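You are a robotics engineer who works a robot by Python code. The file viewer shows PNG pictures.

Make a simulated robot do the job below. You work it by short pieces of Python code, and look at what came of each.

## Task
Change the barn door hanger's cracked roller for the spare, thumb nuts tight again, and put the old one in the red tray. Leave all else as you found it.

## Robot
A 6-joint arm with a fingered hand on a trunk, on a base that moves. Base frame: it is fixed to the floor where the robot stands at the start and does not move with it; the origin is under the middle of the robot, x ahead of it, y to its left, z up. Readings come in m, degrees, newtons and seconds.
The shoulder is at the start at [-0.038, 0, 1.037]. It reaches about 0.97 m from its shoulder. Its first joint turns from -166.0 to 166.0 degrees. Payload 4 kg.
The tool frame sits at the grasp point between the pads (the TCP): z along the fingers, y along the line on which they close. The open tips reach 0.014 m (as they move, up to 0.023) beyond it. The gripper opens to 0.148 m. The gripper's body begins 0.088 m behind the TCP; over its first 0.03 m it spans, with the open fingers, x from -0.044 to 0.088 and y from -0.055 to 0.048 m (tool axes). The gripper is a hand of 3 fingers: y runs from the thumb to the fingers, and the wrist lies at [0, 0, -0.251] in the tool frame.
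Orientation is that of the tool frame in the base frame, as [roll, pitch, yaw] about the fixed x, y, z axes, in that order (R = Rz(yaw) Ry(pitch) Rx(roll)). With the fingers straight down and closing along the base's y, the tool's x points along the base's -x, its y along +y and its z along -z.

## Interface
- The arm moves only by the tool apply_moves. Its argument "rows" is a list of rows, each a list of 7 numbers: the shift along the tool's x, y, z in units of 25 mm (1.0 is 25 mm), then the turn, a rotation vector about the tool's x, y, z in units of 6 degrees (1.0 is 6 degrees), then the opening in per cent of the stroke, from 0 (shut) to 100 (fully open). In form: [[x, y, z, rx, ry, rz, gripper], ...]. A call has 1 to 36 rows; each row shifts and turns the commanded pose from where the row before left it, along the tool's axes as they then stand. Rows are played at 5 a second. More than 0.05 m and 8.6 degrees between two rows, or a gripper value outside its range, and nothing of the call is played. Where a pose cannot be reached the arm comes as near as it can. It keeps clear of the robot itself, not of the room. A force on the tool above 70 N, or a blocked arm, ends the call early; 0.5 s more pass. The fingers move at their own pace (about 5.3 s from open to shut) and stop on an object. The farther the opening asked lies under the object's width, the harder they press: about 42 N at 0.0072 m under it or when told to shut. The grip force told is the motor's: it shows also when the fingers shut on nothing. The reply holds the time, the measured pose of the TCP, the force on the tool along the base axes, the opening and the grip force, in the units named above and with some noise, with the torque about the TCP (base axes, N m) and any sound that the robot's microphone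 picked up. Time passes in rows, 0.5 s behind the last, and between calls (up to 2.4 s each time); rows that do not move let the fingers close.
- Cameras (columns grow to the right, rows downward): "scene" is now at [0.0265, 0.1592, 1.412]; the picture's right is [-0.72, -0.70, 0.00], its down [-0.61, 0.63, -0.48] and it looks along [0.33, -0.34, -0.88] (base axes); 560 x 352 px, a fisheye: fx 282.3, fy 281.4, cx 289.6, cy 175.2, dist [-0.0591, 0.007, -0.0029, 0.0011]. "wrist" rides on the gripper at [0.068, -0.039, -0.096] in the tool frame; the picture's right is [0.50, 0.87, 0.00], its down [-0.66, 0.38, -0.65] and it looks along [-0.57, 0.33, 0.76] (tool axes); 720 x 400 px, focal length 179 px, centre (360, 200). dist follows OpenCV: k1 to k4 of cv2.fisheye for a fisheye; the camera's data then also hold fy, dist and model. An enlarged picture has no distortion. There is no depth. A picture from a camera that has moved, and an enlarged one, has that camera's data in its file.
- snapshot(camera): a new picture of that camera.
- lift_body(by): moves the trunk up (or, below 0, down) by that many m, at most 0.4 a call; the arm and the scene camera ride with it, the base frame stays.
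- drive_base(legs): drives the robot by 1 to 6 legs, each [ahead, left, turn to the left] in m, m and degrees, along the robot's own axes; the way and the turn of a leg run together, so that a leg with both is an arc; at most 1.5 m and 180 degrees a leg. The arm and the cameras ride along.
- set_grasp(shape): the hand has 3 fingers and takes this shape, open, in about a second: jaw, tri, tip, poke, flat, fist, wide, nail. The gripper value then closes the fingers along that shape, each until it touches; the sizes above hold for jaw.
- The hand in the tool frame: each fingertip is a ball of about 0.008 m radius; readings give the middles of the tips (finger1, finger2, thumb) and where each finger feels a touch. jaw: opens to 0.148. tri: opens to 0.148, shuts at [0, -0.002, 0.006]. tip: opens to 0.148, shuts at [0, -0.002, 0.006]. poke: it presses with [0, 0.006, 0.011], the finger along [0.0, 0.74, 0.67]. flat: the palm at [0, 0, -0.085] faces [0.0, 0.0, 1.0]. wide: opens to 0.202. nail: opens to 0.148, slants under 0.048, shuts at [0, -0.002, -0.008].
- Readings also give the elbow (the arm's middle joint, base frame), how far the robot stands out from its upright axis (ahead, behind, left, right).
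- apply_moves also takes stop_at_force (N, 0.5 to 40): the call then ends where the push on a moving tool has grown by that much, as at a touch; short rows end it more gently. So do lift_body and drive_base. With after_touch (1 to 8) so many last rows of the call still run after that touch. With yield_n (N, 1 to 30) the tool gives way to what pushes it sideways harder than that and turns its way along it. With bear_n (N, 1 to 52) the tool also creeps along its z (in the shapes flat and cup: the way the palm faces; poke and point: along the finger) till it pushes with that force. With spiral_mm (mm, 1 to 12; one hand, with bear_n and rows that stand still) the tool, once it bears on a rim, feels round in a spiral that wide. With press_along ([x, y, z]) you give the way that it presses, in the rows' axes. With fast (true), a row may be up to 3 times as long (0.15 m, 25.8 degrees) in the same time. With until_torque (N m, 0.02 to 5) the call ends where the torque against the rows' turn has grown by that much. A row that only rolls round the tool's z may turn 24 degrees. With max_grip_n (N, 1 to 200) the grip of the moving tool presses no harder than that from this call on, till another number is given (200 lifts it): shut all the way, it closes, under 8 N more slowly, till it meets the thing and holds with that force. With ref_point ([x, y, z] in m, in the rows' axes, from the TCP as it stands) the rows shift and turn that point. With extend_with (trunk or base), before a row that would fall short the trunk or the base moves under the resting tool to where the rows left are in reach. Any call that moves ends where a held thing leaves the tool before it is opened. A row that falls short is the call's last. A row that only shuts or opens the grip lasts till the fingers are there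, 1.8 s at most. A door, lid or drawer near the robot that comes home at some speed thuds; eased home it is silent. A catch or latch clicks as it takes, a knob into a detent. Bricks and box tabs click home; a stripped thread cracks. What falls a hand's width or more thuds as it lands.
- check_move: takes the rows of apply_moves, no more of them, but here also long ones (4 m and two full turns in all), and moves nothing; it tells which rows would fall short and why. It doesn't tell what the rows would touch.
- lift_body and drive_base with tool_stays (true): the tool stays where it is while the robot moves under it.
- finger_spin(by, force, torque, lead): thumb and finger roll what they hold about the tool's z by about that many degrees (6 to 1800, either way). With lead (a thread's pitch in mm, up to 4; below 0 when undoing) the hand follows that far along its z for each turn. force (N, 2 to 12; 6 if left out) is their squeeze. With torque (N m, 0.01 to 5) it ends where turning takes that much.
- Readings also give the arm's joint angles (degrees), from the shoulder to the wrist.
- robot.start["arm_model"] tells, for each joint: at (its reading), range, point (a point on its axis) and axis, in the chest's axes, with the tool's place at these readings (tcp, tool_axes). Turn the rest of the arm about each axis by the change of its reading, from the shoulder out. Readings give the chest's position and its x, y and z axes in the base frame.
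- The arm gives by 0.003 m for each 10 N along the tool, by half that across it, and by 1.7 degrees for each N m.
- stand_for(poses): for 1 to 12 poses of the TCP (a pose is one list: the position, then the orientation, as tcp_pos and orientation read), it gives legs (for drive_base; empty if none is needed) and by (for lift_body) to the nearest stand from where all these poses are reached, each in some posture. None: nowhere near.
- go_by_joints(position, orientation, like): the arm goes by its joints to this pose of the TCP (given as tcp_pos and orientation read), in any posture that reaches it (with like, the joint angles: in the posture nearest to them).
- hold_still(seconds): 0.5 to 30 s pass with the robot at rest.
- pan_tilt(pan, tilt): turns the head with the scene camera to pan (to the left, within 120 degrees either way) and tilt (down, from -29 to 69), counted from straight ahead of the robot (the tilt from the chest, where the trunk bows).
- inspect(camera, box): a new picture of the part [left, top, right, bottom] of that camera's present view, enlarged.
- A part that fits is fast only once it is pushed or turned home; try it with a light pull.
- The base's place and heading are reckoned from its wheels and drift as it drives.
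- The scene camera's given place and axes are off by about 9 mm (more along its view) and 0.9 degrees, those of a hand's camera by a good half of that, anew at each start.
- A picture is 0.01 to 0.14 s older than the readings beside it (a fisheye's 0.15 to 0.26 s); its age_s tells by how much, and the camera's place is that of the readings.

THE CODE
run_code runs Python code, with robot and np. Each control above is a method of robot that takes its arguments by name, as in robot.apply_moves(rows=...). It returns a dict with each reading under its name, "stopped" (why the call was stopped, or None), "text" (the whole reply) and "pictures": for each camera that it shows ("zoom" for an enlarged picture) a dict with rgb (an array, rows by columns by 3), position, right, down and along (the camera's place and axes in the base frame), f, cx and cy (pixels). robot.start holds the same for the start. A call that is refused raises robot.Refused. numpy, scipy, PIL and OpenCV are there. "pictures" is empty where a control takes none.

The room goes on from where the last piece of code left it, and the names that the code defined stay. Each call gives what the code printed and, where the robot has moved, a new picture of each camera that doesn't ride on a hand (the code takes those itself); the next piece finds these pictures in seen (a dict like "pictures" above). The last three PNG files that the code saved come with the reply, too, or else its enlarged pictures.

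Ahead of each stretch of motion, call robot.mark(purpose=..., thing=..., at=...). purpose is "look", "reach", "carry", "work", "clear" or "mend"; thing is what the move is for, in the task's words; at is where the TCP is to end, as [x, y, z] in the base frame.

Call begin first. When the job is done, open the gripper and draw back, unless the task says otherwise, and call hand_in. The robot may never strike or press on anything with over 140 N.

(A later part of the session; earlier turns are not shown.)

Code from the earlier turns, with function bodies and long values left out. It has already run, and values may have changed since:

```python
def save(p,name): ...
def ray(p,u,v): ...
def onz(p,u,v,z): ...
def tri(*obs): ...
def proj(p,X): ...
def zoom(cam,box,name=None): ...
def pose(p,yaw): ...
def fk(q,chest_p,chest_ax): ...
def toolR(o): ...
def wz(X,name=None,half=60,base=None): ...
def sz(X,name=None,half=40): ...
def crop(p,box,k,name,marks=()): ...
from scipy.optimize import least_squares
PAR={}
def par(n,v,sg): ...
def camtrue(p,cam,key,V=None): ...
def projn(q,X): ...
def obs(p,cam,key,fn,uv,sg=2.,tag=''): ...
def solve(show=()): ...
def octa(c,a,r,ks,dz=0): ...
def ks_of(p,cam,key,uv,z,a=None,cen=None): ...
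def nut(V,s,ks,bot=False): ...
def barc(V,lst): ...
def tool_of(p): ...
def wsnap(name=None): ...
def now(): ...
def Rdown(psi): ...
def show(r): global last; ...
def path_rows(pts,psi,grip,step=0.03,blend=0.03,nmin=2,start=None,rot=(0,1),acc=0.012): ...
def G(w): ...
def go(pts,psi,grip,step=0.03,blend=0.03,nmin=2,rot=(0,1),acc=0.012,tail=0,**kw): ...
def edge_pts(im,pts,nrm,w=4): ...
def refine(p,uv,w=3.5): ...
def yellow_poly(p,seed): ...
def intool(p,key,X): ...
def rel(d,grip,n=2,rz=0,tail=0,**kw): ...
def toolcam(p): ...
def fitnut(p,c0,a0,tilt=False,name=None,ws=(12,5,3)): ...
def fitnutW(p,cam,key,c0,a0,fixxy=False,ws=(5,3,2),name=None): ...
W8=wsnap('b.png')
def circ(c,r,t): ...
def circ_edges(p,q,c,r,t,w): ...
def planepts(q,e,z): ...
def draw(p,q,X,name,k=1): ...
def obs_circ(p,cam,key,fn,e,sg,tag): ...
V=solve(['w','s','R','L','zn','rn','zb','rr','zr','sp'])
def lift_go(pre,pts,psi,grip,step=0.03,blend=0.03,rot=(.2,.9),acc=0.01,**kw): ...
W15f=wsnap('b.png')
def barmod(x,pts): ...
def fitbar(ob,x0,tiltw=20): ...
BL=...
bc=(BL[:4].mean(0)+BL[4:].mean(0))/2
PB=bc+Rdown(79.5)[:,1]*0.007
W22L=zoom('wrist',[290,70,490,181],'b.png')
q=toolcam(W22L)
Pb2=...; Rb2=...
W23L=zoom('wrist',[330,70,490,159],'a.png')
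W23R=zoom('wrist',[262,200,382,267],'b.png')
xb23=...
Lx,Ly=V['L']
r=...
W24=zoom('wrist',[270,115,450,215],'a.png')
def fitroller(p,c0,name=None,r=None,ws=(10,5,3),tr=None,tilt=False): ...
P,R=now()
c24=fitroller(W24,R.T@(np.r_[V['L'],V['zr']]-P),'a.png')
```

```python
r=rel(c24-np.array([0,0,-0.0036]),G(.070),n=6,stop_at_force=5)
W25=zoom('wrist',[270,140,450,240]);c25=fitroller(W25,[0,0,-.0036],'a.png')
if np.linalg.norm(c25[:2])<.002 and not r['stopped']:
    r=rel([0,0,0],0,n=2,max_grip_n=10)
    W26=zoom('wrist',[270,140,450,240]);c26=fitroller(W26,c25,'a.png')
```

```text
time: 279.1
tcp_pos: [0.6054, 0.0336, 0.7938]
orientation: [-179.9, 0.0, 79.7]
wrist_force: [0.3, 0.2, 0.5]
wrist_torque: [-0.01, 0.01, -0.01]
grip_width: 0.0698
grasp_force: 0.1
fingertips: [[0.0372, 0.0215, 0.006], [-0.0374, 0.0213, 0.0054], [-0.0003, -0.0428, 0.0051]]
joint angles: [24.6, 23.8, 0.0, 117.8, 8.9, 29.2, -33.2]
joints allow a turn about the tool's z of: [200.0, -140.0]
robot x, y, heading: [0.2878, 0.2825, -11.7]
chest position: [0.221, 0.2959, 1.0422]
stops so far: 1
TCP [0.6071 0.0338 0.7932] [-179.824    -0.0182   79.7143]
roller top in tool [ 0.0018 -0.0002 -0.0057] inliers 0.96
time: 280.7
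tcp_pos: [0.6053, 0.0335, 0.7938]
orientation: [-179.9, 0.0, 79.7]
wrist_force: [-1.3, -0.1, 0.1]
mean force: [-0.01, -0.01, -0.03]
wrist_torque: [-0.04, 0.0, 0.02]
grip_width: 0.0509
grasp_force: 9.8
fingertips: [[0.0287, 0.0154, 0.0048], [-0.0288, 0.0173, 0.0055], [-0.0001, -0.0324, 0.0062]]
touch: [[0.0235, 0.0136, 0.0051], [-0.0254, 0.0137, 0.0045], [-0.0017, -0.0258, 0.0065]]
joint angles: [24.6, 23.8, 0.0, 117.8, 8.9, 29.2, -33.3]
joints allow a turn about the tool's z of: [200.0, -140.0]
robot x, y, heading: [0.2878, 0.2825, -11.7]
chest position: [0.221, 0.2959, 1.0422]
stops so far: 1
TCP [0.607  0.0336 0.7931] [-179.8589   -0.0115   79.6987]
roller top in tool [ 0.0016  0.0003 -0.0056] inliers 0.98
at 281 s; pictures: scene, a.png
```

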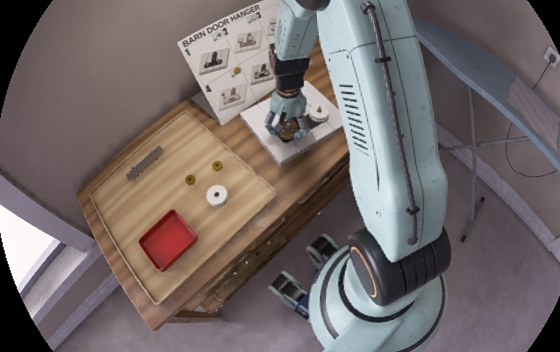

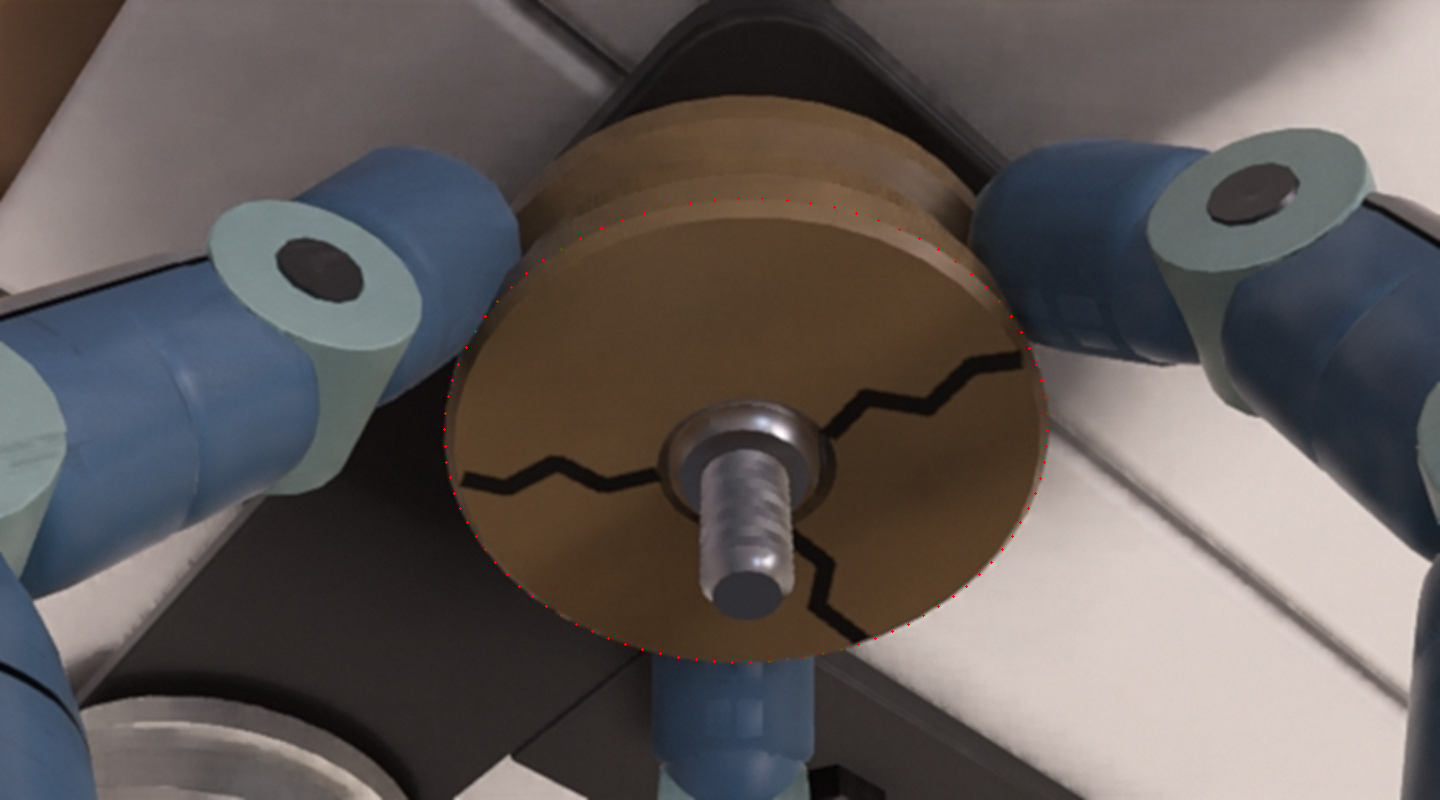

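```python
Prol,Rrol=now()
q=toolcam(W26);o,d=ray(q,159,134);print('distal joint',o+d*(0.0085-o[0])/d[0])
q=toolcam(W24);o,d=ray(q,90,206);print('distal joint 74',o+d*(0.0085-o[0])/d[0])
robot.mark(purpose='carry',thing='cracked roller',at=[0.693,0.463,0.765])
rows=[[float(x) for x in np.r_[Rrol.T@np.array([0,0,h])/.025,0,0,0,0]] for h in [.002,.004]+[.005]*8]
r=robot.apply_moves(rows=rows,stop_at_force=8);show(r)
W27=zoom('wrist',[270,140,450,240],'a.png');W27f=wsnap('b.png')
SR=sz([0.693,0.463,0.76],'c.png',42)
```

```text
distal joint [ 0.0085 -0.0407 -0.0147]
distal joint 74 [ 0.0085 -0.0508 -0.0153]
time: 283.2
tcp_pos: [0.6074, 0.0324, 0.8408]
orientation: [-179.9, 0.0, 79.7]
wrist_force: [-0.4, -1.0, -0.3]
wrist_torque: [0.03, 0.03, -0.02]
grip_width: 0.0509
grasp_force: 9.8
fingertips: [[0.0287, 0.0154, 0.0048], [-0.0287, 0.0178, 0.0049], [-0.0001, -0.0324, 0.0062]]
touch: [[0.0246, 0.014, 0.0055], [-0.0253, 0.0146, 0.0053], [-0.0005, -0.0271, 0.0064]]
joint angles: [25.1, 18.1, 0.0, 116.9, 7.5, 35.7, -32.1]
joints allow a turn about the tool's z of: [200.0, -140.0]
robot x, y, heading: [0.2878, 0.2825, -11.7]
chest position: [0.221, 0.2959, 1.0422]
stops so far: 1
TCP [0.6085 0.0329 0.8405] [-179.9656    0.0499   79.6499]
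at 283 s; pictures: scene, a.png, b.png, c.png
```

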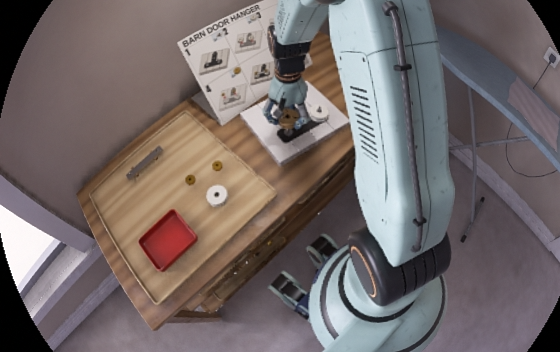

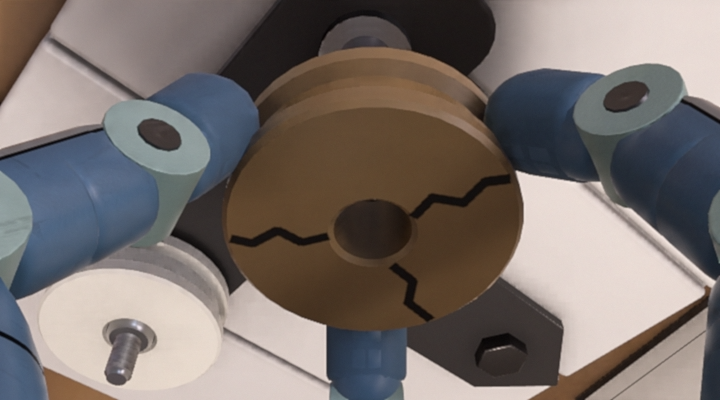

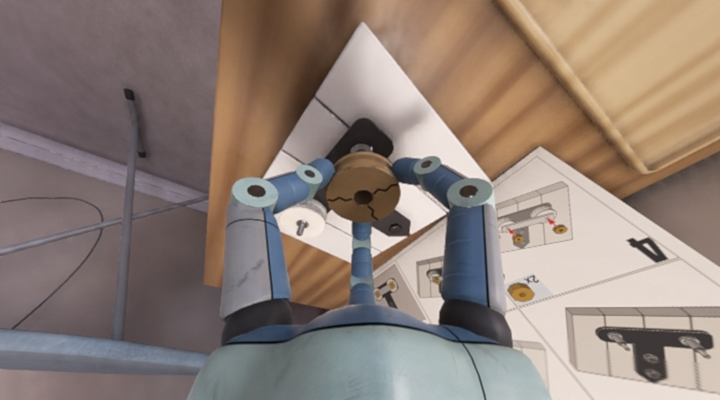

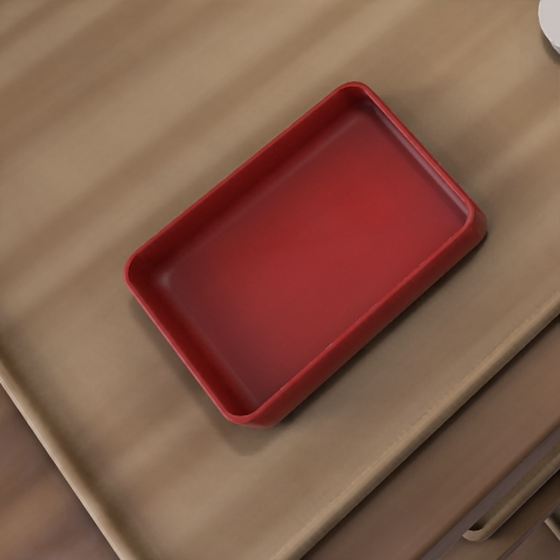

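```python
q=camtrue(SR,'s','s1');print(tri((camtrue(W8,'w',None),612,147),(q,355,82)),tri((camtrue(W15f,'w',None),515,128),(q,355,82)))
E=np.array([onz(q,*uv,.777) for uv in [(140,255),(340,91),(262,407),(462,233),(368,95),(467,203),(131,282),(224,408)]]);print(E)
t_=E[0]-E[1];t_/=np.linalg.norm(t_);n_=np.array([t_[1],-t_[0],0]);print(np.degrees(np.arctan2(t_[1],t_[0])),E@n_,E@t_)
RC=n_*(E[:4]@n_).mean()+t_*(E[4:]@t_).mean();print(RC)
```

```text
(array([0.7269, 0.3942, 0.7784]), [0.001542890541995445, 0.0015428905419952955]) (array([0.7267, 0.3945, 0.7785]), [0.0013503381360227217, 0.00135033813602244])
[[0.7485 0.5152 0.777 ]
 [0.7289 0.4021 0.777 ]
 [0.6473 0.5318 0.777 ]
 [0.6259 0.4223 0.777 ]
 [0.7153 0.3958 0.777 ]
 [0.6341 0.4099 0.777 ]
 [0.742  0.5263 0.777 ]
 [0.6615 0.5415 0.777 ]]
80.1324774830645 [0.6492 0.6492 0.5466 0.5443 0.6369 0.5545 0.6408 0.5589] [0.6358 0.5211 0.6348 0.5233 0.5125 0.5125 0.6456 0.6469]
[0.6878 0.4685 0.    ]
at 283 s; pictures: none, as the robot has not moved
```

```python
PR=RC+n_*0.0095
robot.mark(purpose='carry',thing='cracked roller',at=[PR[0],PR[1],0.764])
P,R=now()
r=go([(P[0],P[1],0.855),(PR[0],PR[1],0.84),(PR[0],PR[1],0.785)],80,0,step=0.04,blend=0.05)
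W28f=wsnap('a.png')
r=rel([0,0,0.028],0,n=10,stop_at_force=2.5)
W28=wsnap('b.png');S28=sz([0.693,0.463,0.76],'c.png',42)
```

```text
16 rows
time: 286.8
tcp_pos: [0.6949, 0.4687, 0.7867]
orientation: [-179.5, -0.3, 80.1]
wrist_force: [-0.7, 0.4, -0.3]
wrist_torque: [-0.02, 0.0, -0.01]
grip_width: 0.0506
grasp_force: 9.7
fingertips: [[0.0279, 0.0169, 0.0057], [-0.0287, 0.0178, 0.0049], [-0.0001, -0.0324, 0.0062]]
touch: [[0.0232, 0.0141, 0.0043], [-0.0256, 0.0139, 0.0048], [-0.0005, -0.0267, 0.0062]]
joint angles: [-33.6, 29.4, 0.0, 109.2, -9.8, 33.2, 39.8]
joints allow a turn about the tool's z of: [130.0, -210.0]
robot x, y, heading: [0.2878, 0.2825, -11.7]
chest position: [0.221, 0.2959, 1.0422]
stops so far: 1
TCP [0.6966 0.4681 0.7859] [-179.5774   -0.3046   80.1624]
time: 289.1
tcp_pos: [0.6936, 0.4683, 0.7658]
orientation: [-179.7, -0.3, 80.2]
wrist_force: [-0.5, 0.2, 1.1]
wrist_torque: [-0.02, -0.02, 0.01]
grip_width: 0.0509
grasp_force: 10.2
fingertips: [[0.0279, 0.0169, 0.0057], [-0.0287, 0.0178, 0.0049], [-0.0001, -0.0324, 0.0062]]
touch: [[0.0228, 0.0144, 0.0049], [-0.0248, 0.0143, 0.0055], [-0.0006, -0.0261, 0.0052]]
joint angles: [-33.5, 31.8, 0.0, 109.5, -10.7, 30.5, 40.6]
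joints allow a turn about the tool's z of: [130.0, -210.0]
robot x, y, heading: [0.2878, 0.2825, -11.7]
chest position: [0.2209, 0.2959, 1.0421]
stops so far: 1
stopped in row 9: the force on the tool changed by as much as was asked; the commanded pose now lies on the row's line, as far along as the tool got
TCP [0.694  0.4693 0.7654] [-179.7245   -0.2135   80.206 ]
at 289 s; pictures: scene, a.png, b.png, c.png
```

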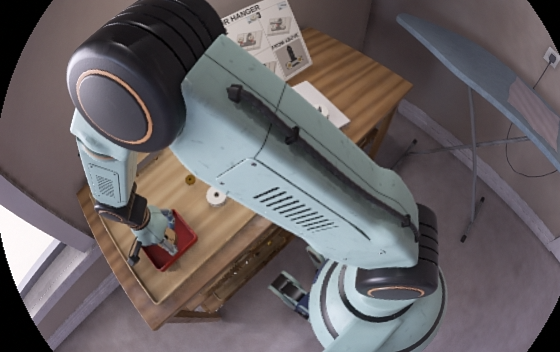

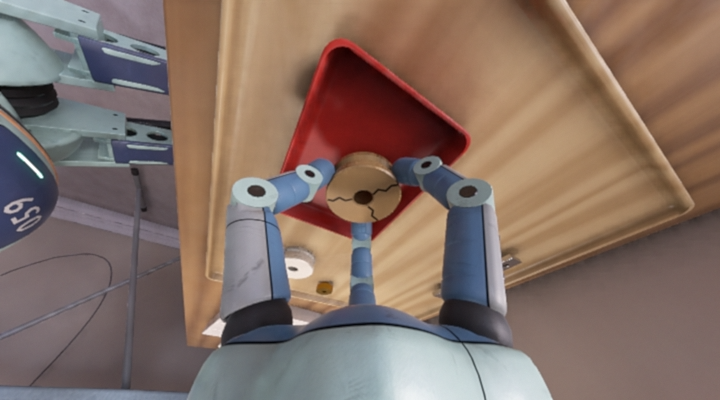

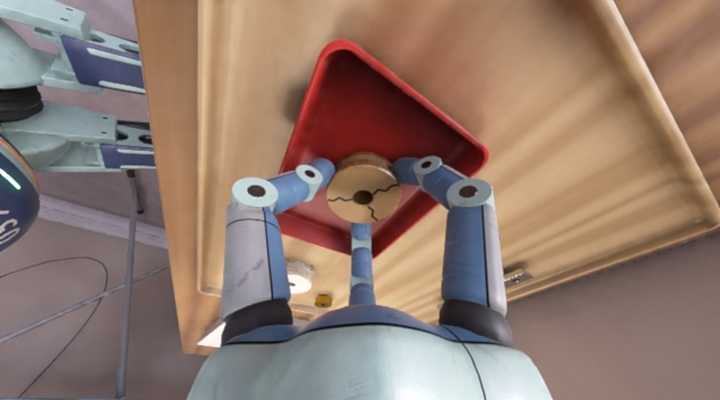

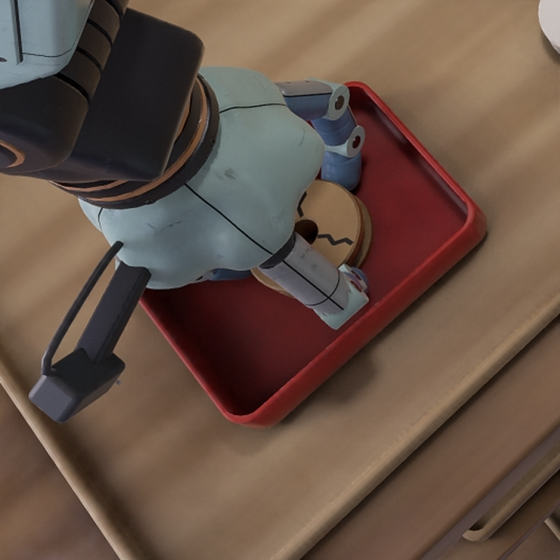

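```python
robot.mark(purpose='clear',thing='cracked roller',at=[0.694,0.469,0.82])
r=rel([0,0,0],G(.062),n=1)
sx,sy,szz=V['sp']
robot.mark(purpose='reach',thing='spare roller',at=[sx,sy,0.762])
r=lift_go([.003,.006],[0.825,(sx,sy,0.825),(sx,sy,0.788)],80,G(.062)) if False else go([(0.694,0.4693,0.835),(sx,sy,0.835),(sx,sy,0.788)],80,lambda u:G(.062) if u<.3 else G(.074),acc=0.008)
W29=zoom('wrist',[270,115,450,215]);P,R=now();c0=R.T@(V['sp']-P);print(c0)
c29=fitroller(W29,c0,'a.png',ws=(14,6,3))
```

```text
time: 290.1
tcp_pos: [0.6926, 0.4675, 0.765]
orientation: [-179.6, -0.4, 80.2]
wrist_force: [0.1, -0.2, -0.1]
mean force: [0.05, -0.22, 0.58]
wrist_torque: [0.01, 0.04, 0.0]
grip_width: 0.0615
grasp_force: 0.2
fingertips: [[0.0332, 0.0193, 0.0062], [-0.0344, 0.019, 0.0055], [-0.0003, -0.038, 0.0065]]
joint angles: [-33.4, 31.7, 0.0, 109.7, -10.6, 30.4, 40.5]
joints allow a turn about the tool's z of: [130.0, -210.0]
robot x, y, heading: [0.2878, 0.2825, -11.7]
chest position: [0.221, 0.2959, 1.0422]
stops so far: 1
TCP [0.6938 0.4667 0.7651] [-179.5414   -0.2814   80.2317]
13 rows
time: 293.0
tcp_pos: [0.659, 0.2935, 0.7899]
orientation: [179.7, 0.1, 80.3]
wrist_force: [-0.2, -0.1, 0.2]
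wrist_torque: [0.01, 0.02, -0.01]
grip_width: 0.0735
grasp_force: 0.2
fingertips: [[0.0389, 0.0217, 0.005], [-0.0388, 0.0221, 0.006], [0.0005, -0.0453, 0.0068]]
joint angles: [-12.4, 20.8, 0.0, 123.9, -5.7, 24.8, 15.7]
joints allow a turn about the tool's z of: [150.0, -190.0]
robot x, y, heading: [0.2878, 0.2825, -11.7]
chest position: [0.221, 0.2959, 1.0422]
stops so far: 1
TCP [0.6585 0.293  0.7904] [179.7174   0.159   80.2241]
[-0.0001  0.0004  0.0246]
roller top in tool [ 0.0018 -0.0015  0.0221] inliers 0.89
at 293 s; pictures: scene, a.png
```

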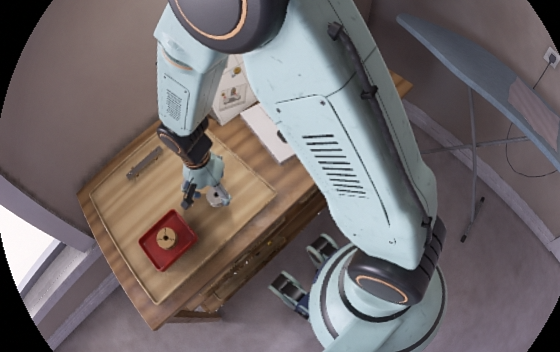

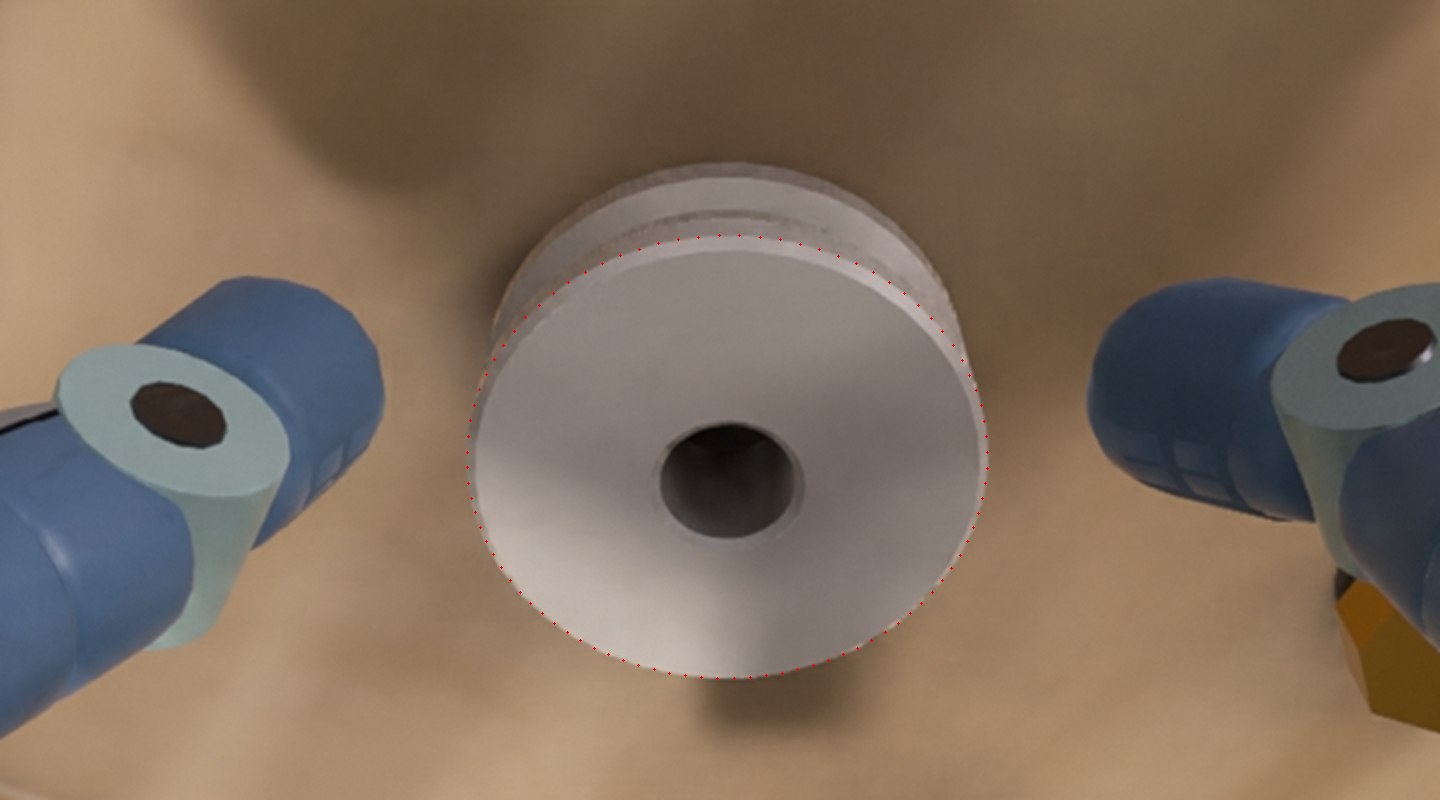

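```python
def fitro(p,c0,name=None,ws=(8,5,3)): return fitroller(p,np.array(c0)+[0,0,.001],name,r=0.0279,ws=ws)-[0,0,.001]
c29=fitro(W29,c0);c26=fitro(W26,[0,.001,-.004]);c27=fitro(W27,[0,.001,-.004])
r=rel(c29-np.array([0,0,-0.0038]),G(.070),n=6,stop_at_force=5)
W30=zoom('wrist',[270,140,450,240]);c30=fitro(W30,[0,0,-.004],'a.png',ws=(14,6,3))
if np.linalg.norm(c30[:2])<.003 and not r['stopped']:
    r=rel([0,0,0],0,n=2,max_grip_n=12)
    W31=zoom('wrist',[270,140,450,240]);c31=fitro(W31,[0,0,c30[2]],'a.png')
```

```text
roller top in tool [-0.0004 -0.0002  0.026 ] inliers 0.91
roller top in tool [-0.0006  0.0017 -0.0025] inliers 0.98
roller top in tool [-0.0004  0.0016 -0.0026] inliers 0.97
time: 294.6
tcp_pos: [0.6589, 0.2929, 0.7615]
orientation: [179.7, 0.1, 80.3]
wrist_force: [0.1, 0.0, 0.6]
wrist_torque: [0.0, 0.0, -0.02]
grip_width: 0.0691
grasp_force: 0.0
fingertips: [[0.037, 0.0206, 0.006], [-0.0363, 0.0204, 0.0064], [0.0003, -0.0426, 0.0063]]
joint angles: [-12.1, 24.9, 0.0, 123.8, -6.6, 20.8, 16.4]
joints allow a turn about the tool's z of: [150.0, -190.0]
robot x, y, heading: [0.2878, 0.2825, -11.7]
chest position: [0.221, 0.2959, 1.0422]
stops so far: 1
TCP [0.658  0.2934 0.7619] [179.7467   0.1287  80.1835]
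roller top in tool [ 0.0008  0.0001 -0.003 ] inliers 0.93
time: 296.0
tcp_pos: [0.6589, 0.2928, 0.7616]
orientation: [179.7, 0.1, 80.3]
wrist_force: [0.6, -0.6, 0.5]
mean force: [-0.22, -0.05, 0.06]
wrist_torque: [0.01, 0.0, 0.0]
grip_width: 0.0497
grasp_force: 11.6
fingertips: [[0.0294, 0.0163, 0.0058], [-0.0278, 0.0156, 0.0056], [0.0003, -0.0329, 0.006]]
touch: [[0.024, 0.015, 0.0068], [-0.0231, 0.0138, 0.0061], [0.0016, -0.0269, 0.0054]]
joint angles: [-12.1, 24.9, 0.0, 123.8, -6.6, 20.8, 16.4]
joints allow a turn about the tool's z of: [150.0, -190.0]
robot x, y, heading: [0.2878, 0.2825, -11.7]
chest position: [0.221, 0.2959, 1.0422]
stops so far: 1
TCP [0.6581 0.2934 0.762 ] [179.712    0.1205  80.1776]
roller top in tool [ 0.0011  0.0013 -0.0036] inliers 0.98
at 296 s; pictures: scene, a.png
```

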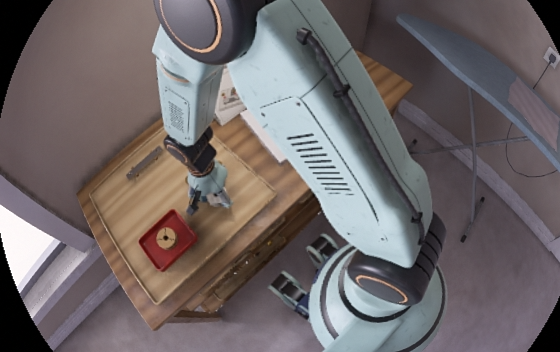

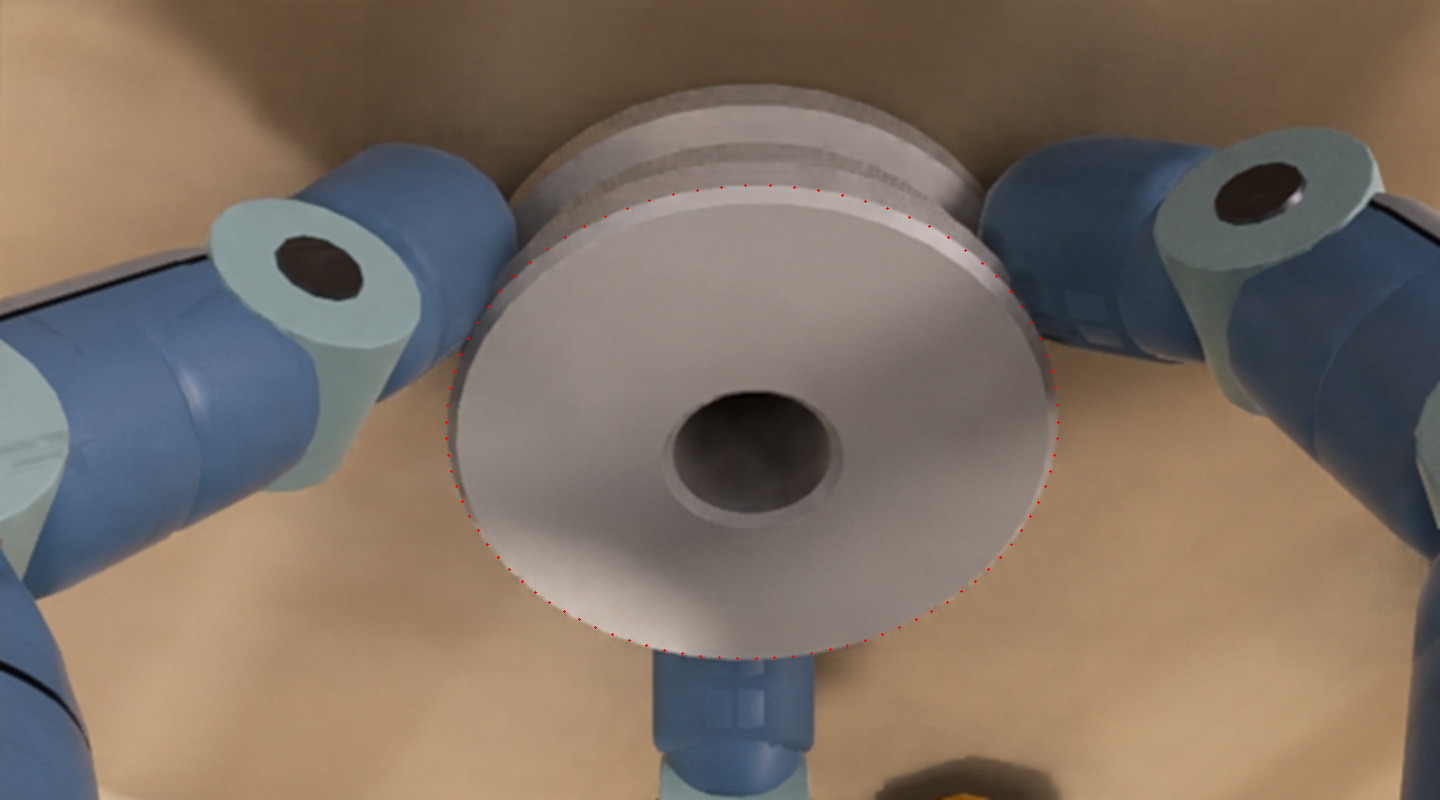

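```python
robot.mark(purpose='carry',thing='spare roller',at=[Lx,Ly,0.794])
T=np.r_[V['L'],0]-Rdown(80)@np.r_[c31[:2],0]
P,R=now()
r=go([(P[0],P[1],0.86),(T[0],T[1],0.865),(T[0],T[1],0.838)],80,0,step=0.035,blend=0.04,acc=0.009)
W32=zoom('wrist',[270,140,450,240]);c32=fitro(W32,c31,'a.png')
S32=sz([0.6,0.01,0.81],'c.png',36)
W32b=zoom('wrist',[300,105,420,172],'b.png')
```

```text
15 rows
time: 299.5
tcp_pos: [0.6063, 0.0311, 0.8369]
orientation: [-180.0, 0.1, 79.7]
wrist_force: [-0.2, 0.1, -0.7]
wrist_torque: [-0.05, 0.0, 0.01]
grip_width: 0.0495
grasp_force: 12.6
fingertips: [[0.0294, 0.0163, 0.0058], [-0.0285, 0.0174, 0.0062], [0.0003, -0.0329, 0.006]]
touch: [[0.0252, 0.0149, 0.0056], [-0.0229, 0.0142, 0.006], [0.0017, -0.0266, 0.006]]
joint angles: [25.3, 18.6, 0.0, 117.1, 7.8, 35.0, -32.5]
joints allow a turn about the tool's z of: [200.0, -140.0]
robot x, y, heading: [0.2878, 0.2825, -11.7]
chest position: [0.2209, 0.2958, 1.0422]
stops so far: 1
TCP [0.6069 0.0316 0.836 ] [179.9827   0.0539  79.6966]
roller top in tool [ 0.0012  0.0014 -0.0036] inliers 0.95
at 299 s; pictures: scene, a.png, c.png, b.png
```

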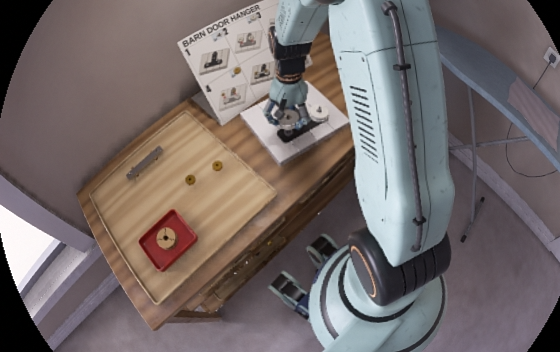

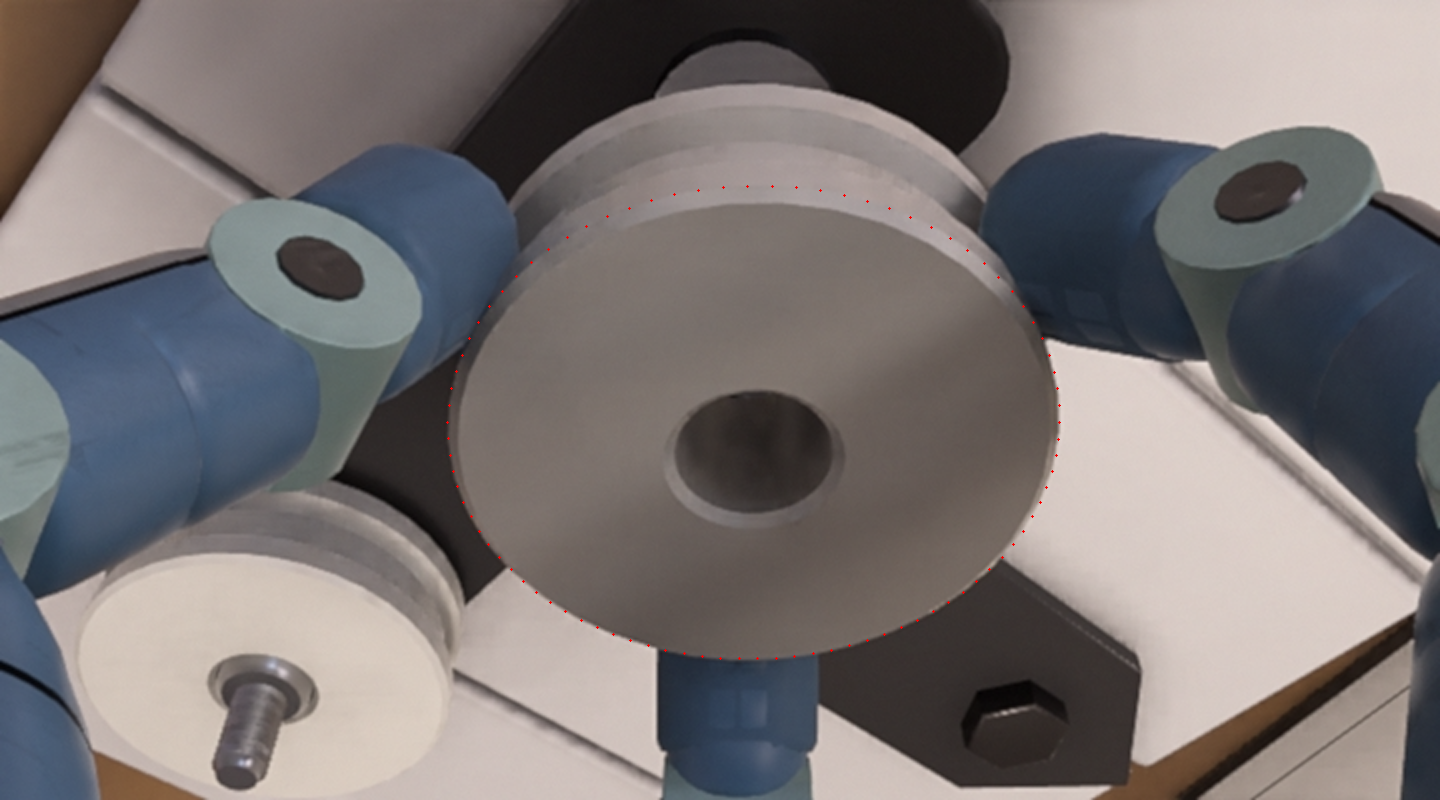

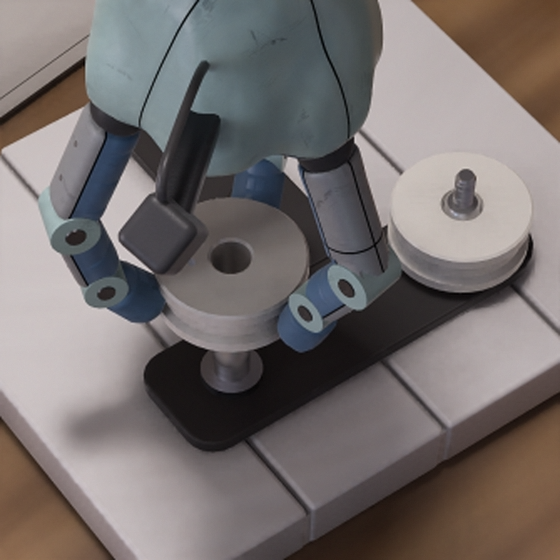

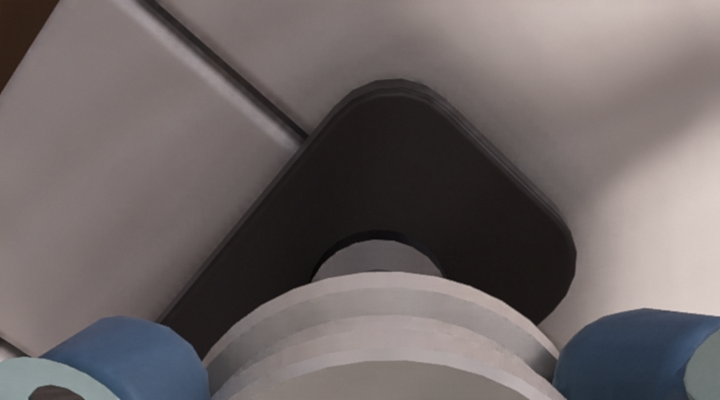

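```python
P,R=now();print('by pose',R.T@(np.r_[V['L'],.8137]-P))
q=camtrue(S32,'s','s1');e=planepts(q,np.array([(201,371),(263,369),(232,394)]),.777);print('washer r',np.linalg.norm(e[:,:2]-V['L'],axis=1),'spare by scene',onz(q,229,257,P[2]+.0036),V['L'],onz(q,465,176,.8137),V['R'])
cw=fitroller(W32b,R.T@(np.r_[V['L'],.777]-P),'a.png',r=0.012,tr=np.arange(-85,25,4.),ws=(6,4,3))
Rt=onz(toolcam(W32),118.5,388,P[2]-.8137);print('R stud',Rt,'-> L',Rt+R.T@np.r_[V['L']-V['R'],0])
P27,R27=tool_of(W27);Rt=onz(toolcam(W27),116,378,P27[2]-.8137);print('27: R stud',Rt,'-> L',Rt+R27.T@np.r_[V['L']-V['R'],0])
```

```text
by pose [0.0018 0.0005 0.0223]
washer r [0.0116 0.0121 0.0117] spare by scene [0.6096 0.0321 0.8396] [0.6078 0.0332] [ 0.5682 -0.0686  0.8137] [ 0.5678 -0.0687]
roller top in tool [0.0013 0.0015 0.059 ] inliers 1.0
R stud [-0.1054 -0.0199  0.0223] -> L [0.0021 0.0012 0.0222]
27: R stud [-0.1075 -0.0212  0.0268] -> L [-0.0001 -0.0001  0.0267]
at 299 s; pictures: a.png
```

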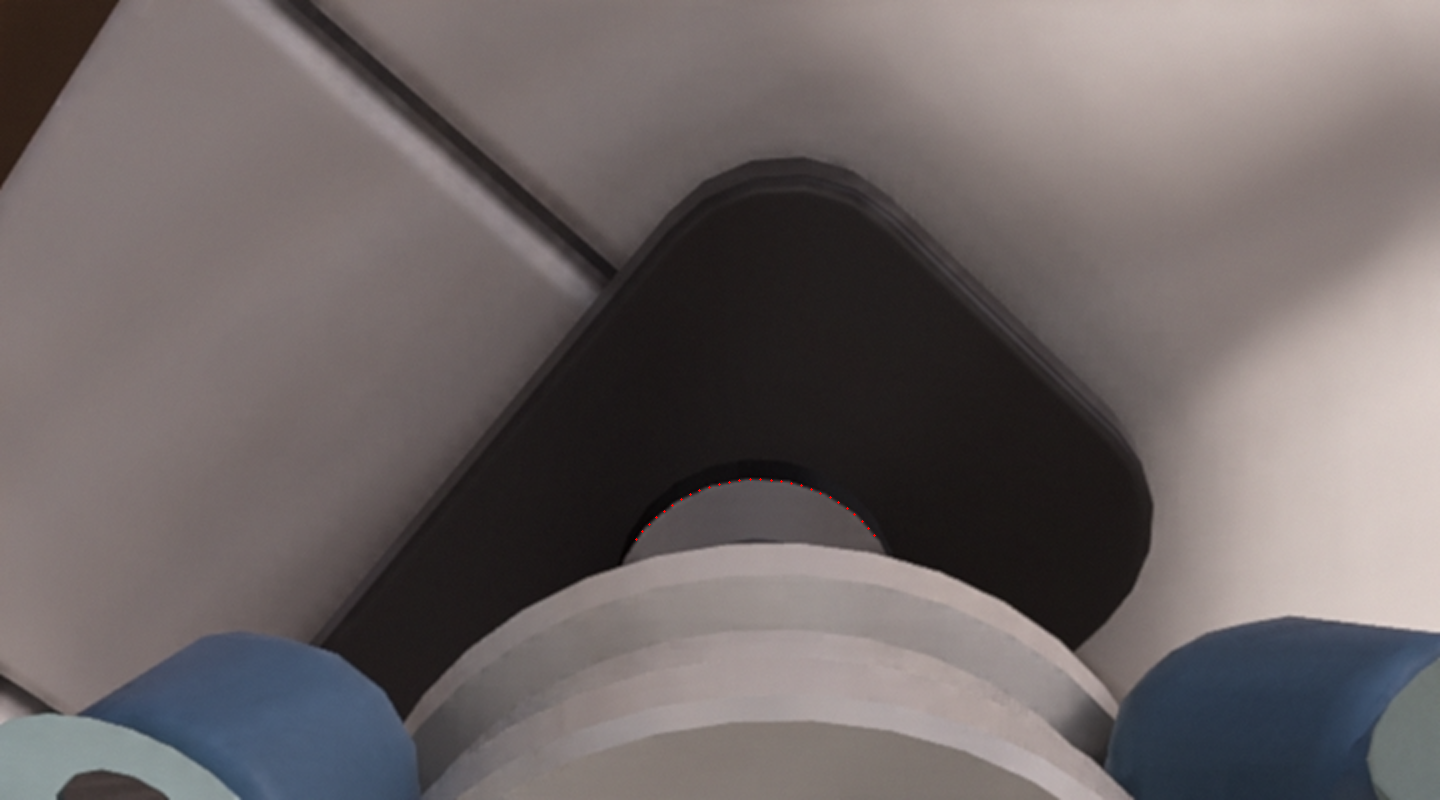

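```python
r=rel([0.0004,0.0004,0.046],0,n=14,stop_at_force=6)
W33=zoom('wrist',[270,140,450,240]);c33=fitro(W33,c31,'a.png')
S33=sz([0.6,0.01,0.81],'c.png',36)
```

```text
time: 303.1
tcp_pos: [0.6068, 0.032, 0.7927]
orientation: [-180.0, 0.1, 79.7]
wrist_force: [0.5, 0.0, 0.2]
wrist_torque: [-0.01, 0.0, 0.03]
grip_width: 0.0494
grasp_force: 12.7
fingertips: [[0.0294, 0.0163, 0.0058], [-0.0277, 0.0157, 0.0046], [0.0003, -0.0329, 0.006]]
touch: [[0.0244, 0.0155, 0.0062], [-0.0234, 0.0144, 0.005], [0.0012, -0.0274, 0.0068]]
joint angles: [24.8, 24.0, 0.0, 117.6, 9.0, 29.1, -33.6]
joints allow a turn about the tool's z of: [200.0, -140.0]
robot x, y, heading: [0.2878, 0.2825, -11.7]
chest position: [0.2209, 0.2959, 1.0421]
stops so far: 1
stopped in row 14: the force on the tool changed by as much as was asked; the commanded pose now lies on the row's line, as far along as the tool got
TCP [0.6069 0.031  0.7936] [179.9655  -0.0269  79.7259]
roller top in tool [ 0.0013  0.0012 -0.0038] inliers 0.92
at 303 s; pictures: scene, a.png, c.png
```

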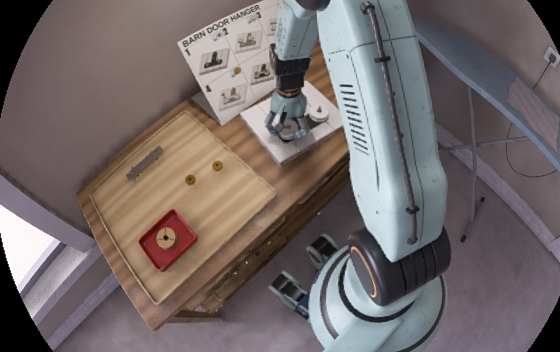

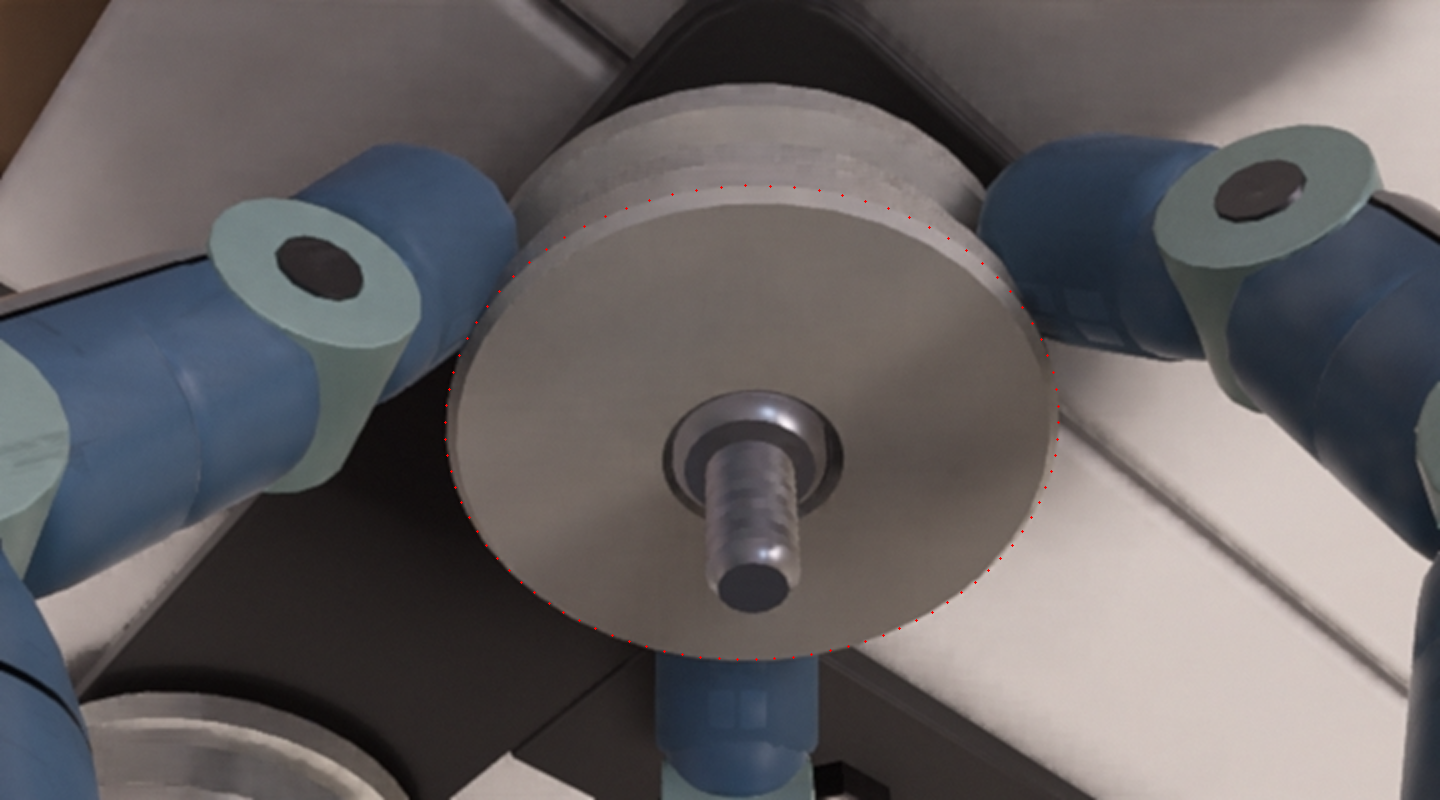

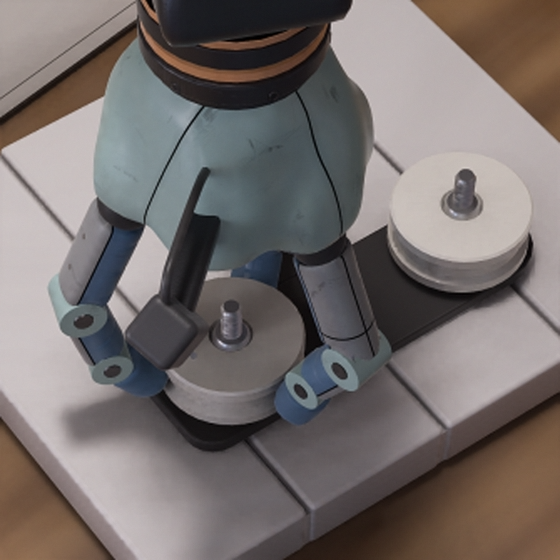

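```python
robot.mark(purpose='clear',thing='spare roller',at=[Lx,Ly,0.86])
r=rel([0,0,0],G(.068),n=1)
barc_w=Pb2+Rb2@xb23[:3];T=barc_w+Rdown(80.4)[:,1]*0.0068
robot.mark(purpose='reach',thing='tie bar',at=[T[0],T[1],0.763])
P,R=now()
r=go([(P[0],P[1],0.87),(0.68,0.26,0.855),(T[0],T[1],0.82),(T[0],T[1],0.782)],80.4,lambda u:G(.068) if u<.25 else G(.048),step=0.04,blend=0.05,acc=0.009)
W34L=zoom('wrist',[320,60,480,149],'a.png');W34R=zoom('wrist',[262,185,382,252],'b.png')
```

```text
time: 304.1
tcp_pos: [0.6068, 0.032, 0.7925]
orientation: [-180.0, 0.2, 79.7]
wrist_force: [-0.8, -0.2, -0.9]
mean force: [0.08, 0.07, 0.45]
wrist_torque: [0.04, 0.0, -0.02]
grip_width: 0.0676
grasp_force: 0.0
fingertips: [[0.0375, 0.0208, 0.006], [-0.0363, 0.0208, 0.006], [0.0003, -0.0422, 0.0063]]
joint angles: [24.8, 24.0, 0.0, 117.6, 9.0, 29.0, -33.6]
joints allow a turn about the tool's z of: [200.0, -140.0]
robot x, y, heading: [0.2878, 0.2825, -11.7]
chest position: [0.221, 0.2959, 1.0422]
stops so far: 1
TCP [0.6069 0.0311 0.7933] [179.9808  -0.0064  79.7314]
19 rows
time: 308.2
tcp_pos: [0.9331, 0.3485, 0.7806]
orientation: [-179.9, -0.2, 80.7]
wrist_force: [0.7, -0.5, 0.3]
wrist_torque: [0.01, -0.02, -0.03]
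grip_width: 0.047
grasp_force: 0.1
fingertips: [[0.0267, 0.0164, 0.0063], [-0.0263, 0.0165, 0.0059], [-0.0005, -0.0327, 0.0059]]
joint angles: [-16.6, 56.3, 0.0, 50.3, -3.1, 63.4, 15.5]
joints allow a turn about the tool's z of: [150.0, -180.0]
robot x, y, heading: [0.2878, 0.2825, -11.7]
chest position: [0.221, 0.2959, 1.0422]
stops so far: 1
TCP [0.9337 0.3467 0.7814] [-179.8724   -0.1584   80.6892]
at 308 s; pictures: scene, a.png, b.png
```

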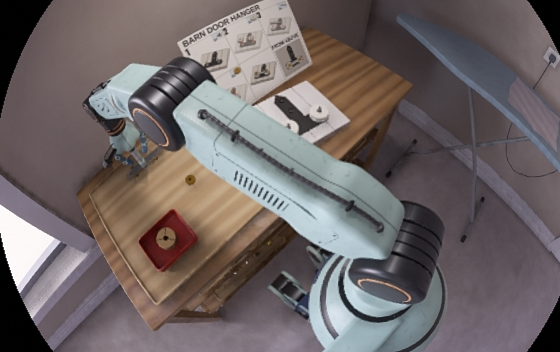

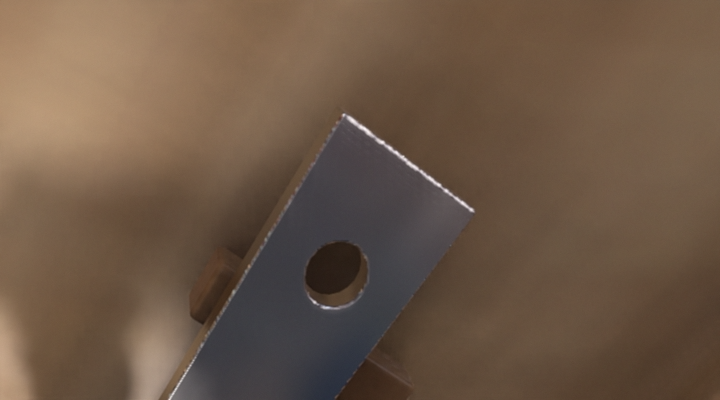

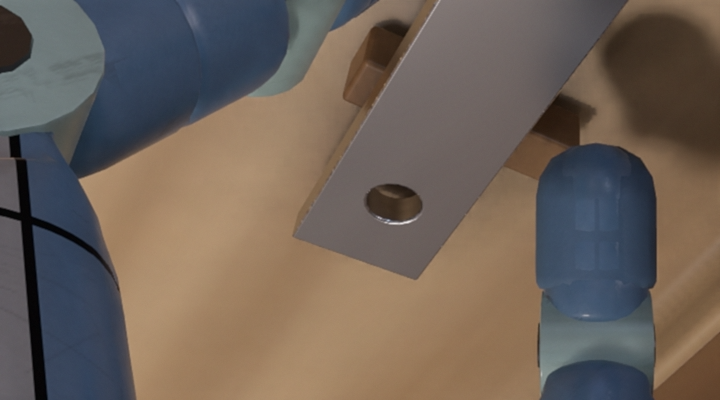

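```python
xb=fitbar([(W34L,'Ln',(346,115)),(W34L,'Lf',(475,212)),(W34L,'Lh',(337,275)),(W34R,'Rn',(294,236)),(W34R,'Rf',(417,279)),(W34R,'Rh',(393,204))],[0,-.007,.02,0,0,0],100)
r=rel(xb[:3]-np.array([0,-0.0069,0.0024]),G(.042),n=5,rz=np.degrees(xb[5]),stop_at_force=4)
W35L=zoom('wrist',[330,70,490,159],'a.png');W35R=zoom('wrist',[262,200,382,267],'b.png')
```

```text
bar [-0.0033 -0.0048  0.0191] [ 0.1956 -0.1482  0.3876] [-0.9 -0.4  0.5  0.7  0.4 -0.1 -0.2  0.6 -0.9  0.2  1.2 -1.   0.3 -0.3]
time: 309.6
tcp_pos: [0.9336, 0.3447, 0.765]
orientation: [-179.9, -0.2, 80.2]
wrist_force: [0.0, 0.0, 0.1]
wrist_torque: [-0.02, 0.03, 0.0]
grip_width: 0.0427
grasp_force: 0.1
fingertips: [[0.0247, 0.0147, 0.0059], [-0.0252, 0.0152, 0.0055], [-0.0007, -0.0279, 0.0059]]
joint angles: [-16.2, 57.9, 0.0, 49.7, -3.1, 62.3, 15.7]
joints allow a turn about the tool's z of: [150.0, -180.0]
robot x, y, heading: [0.2878, 0.2825, -11.7]
chest position: [0.2209, 0.2959, 1.0422]
stops so far: 1
TCP [0.9353 0.3441 0.765 ] [179.9984  -0.1245  80.1683]
at 310 s; pictures: scene, a.png, b.png
```

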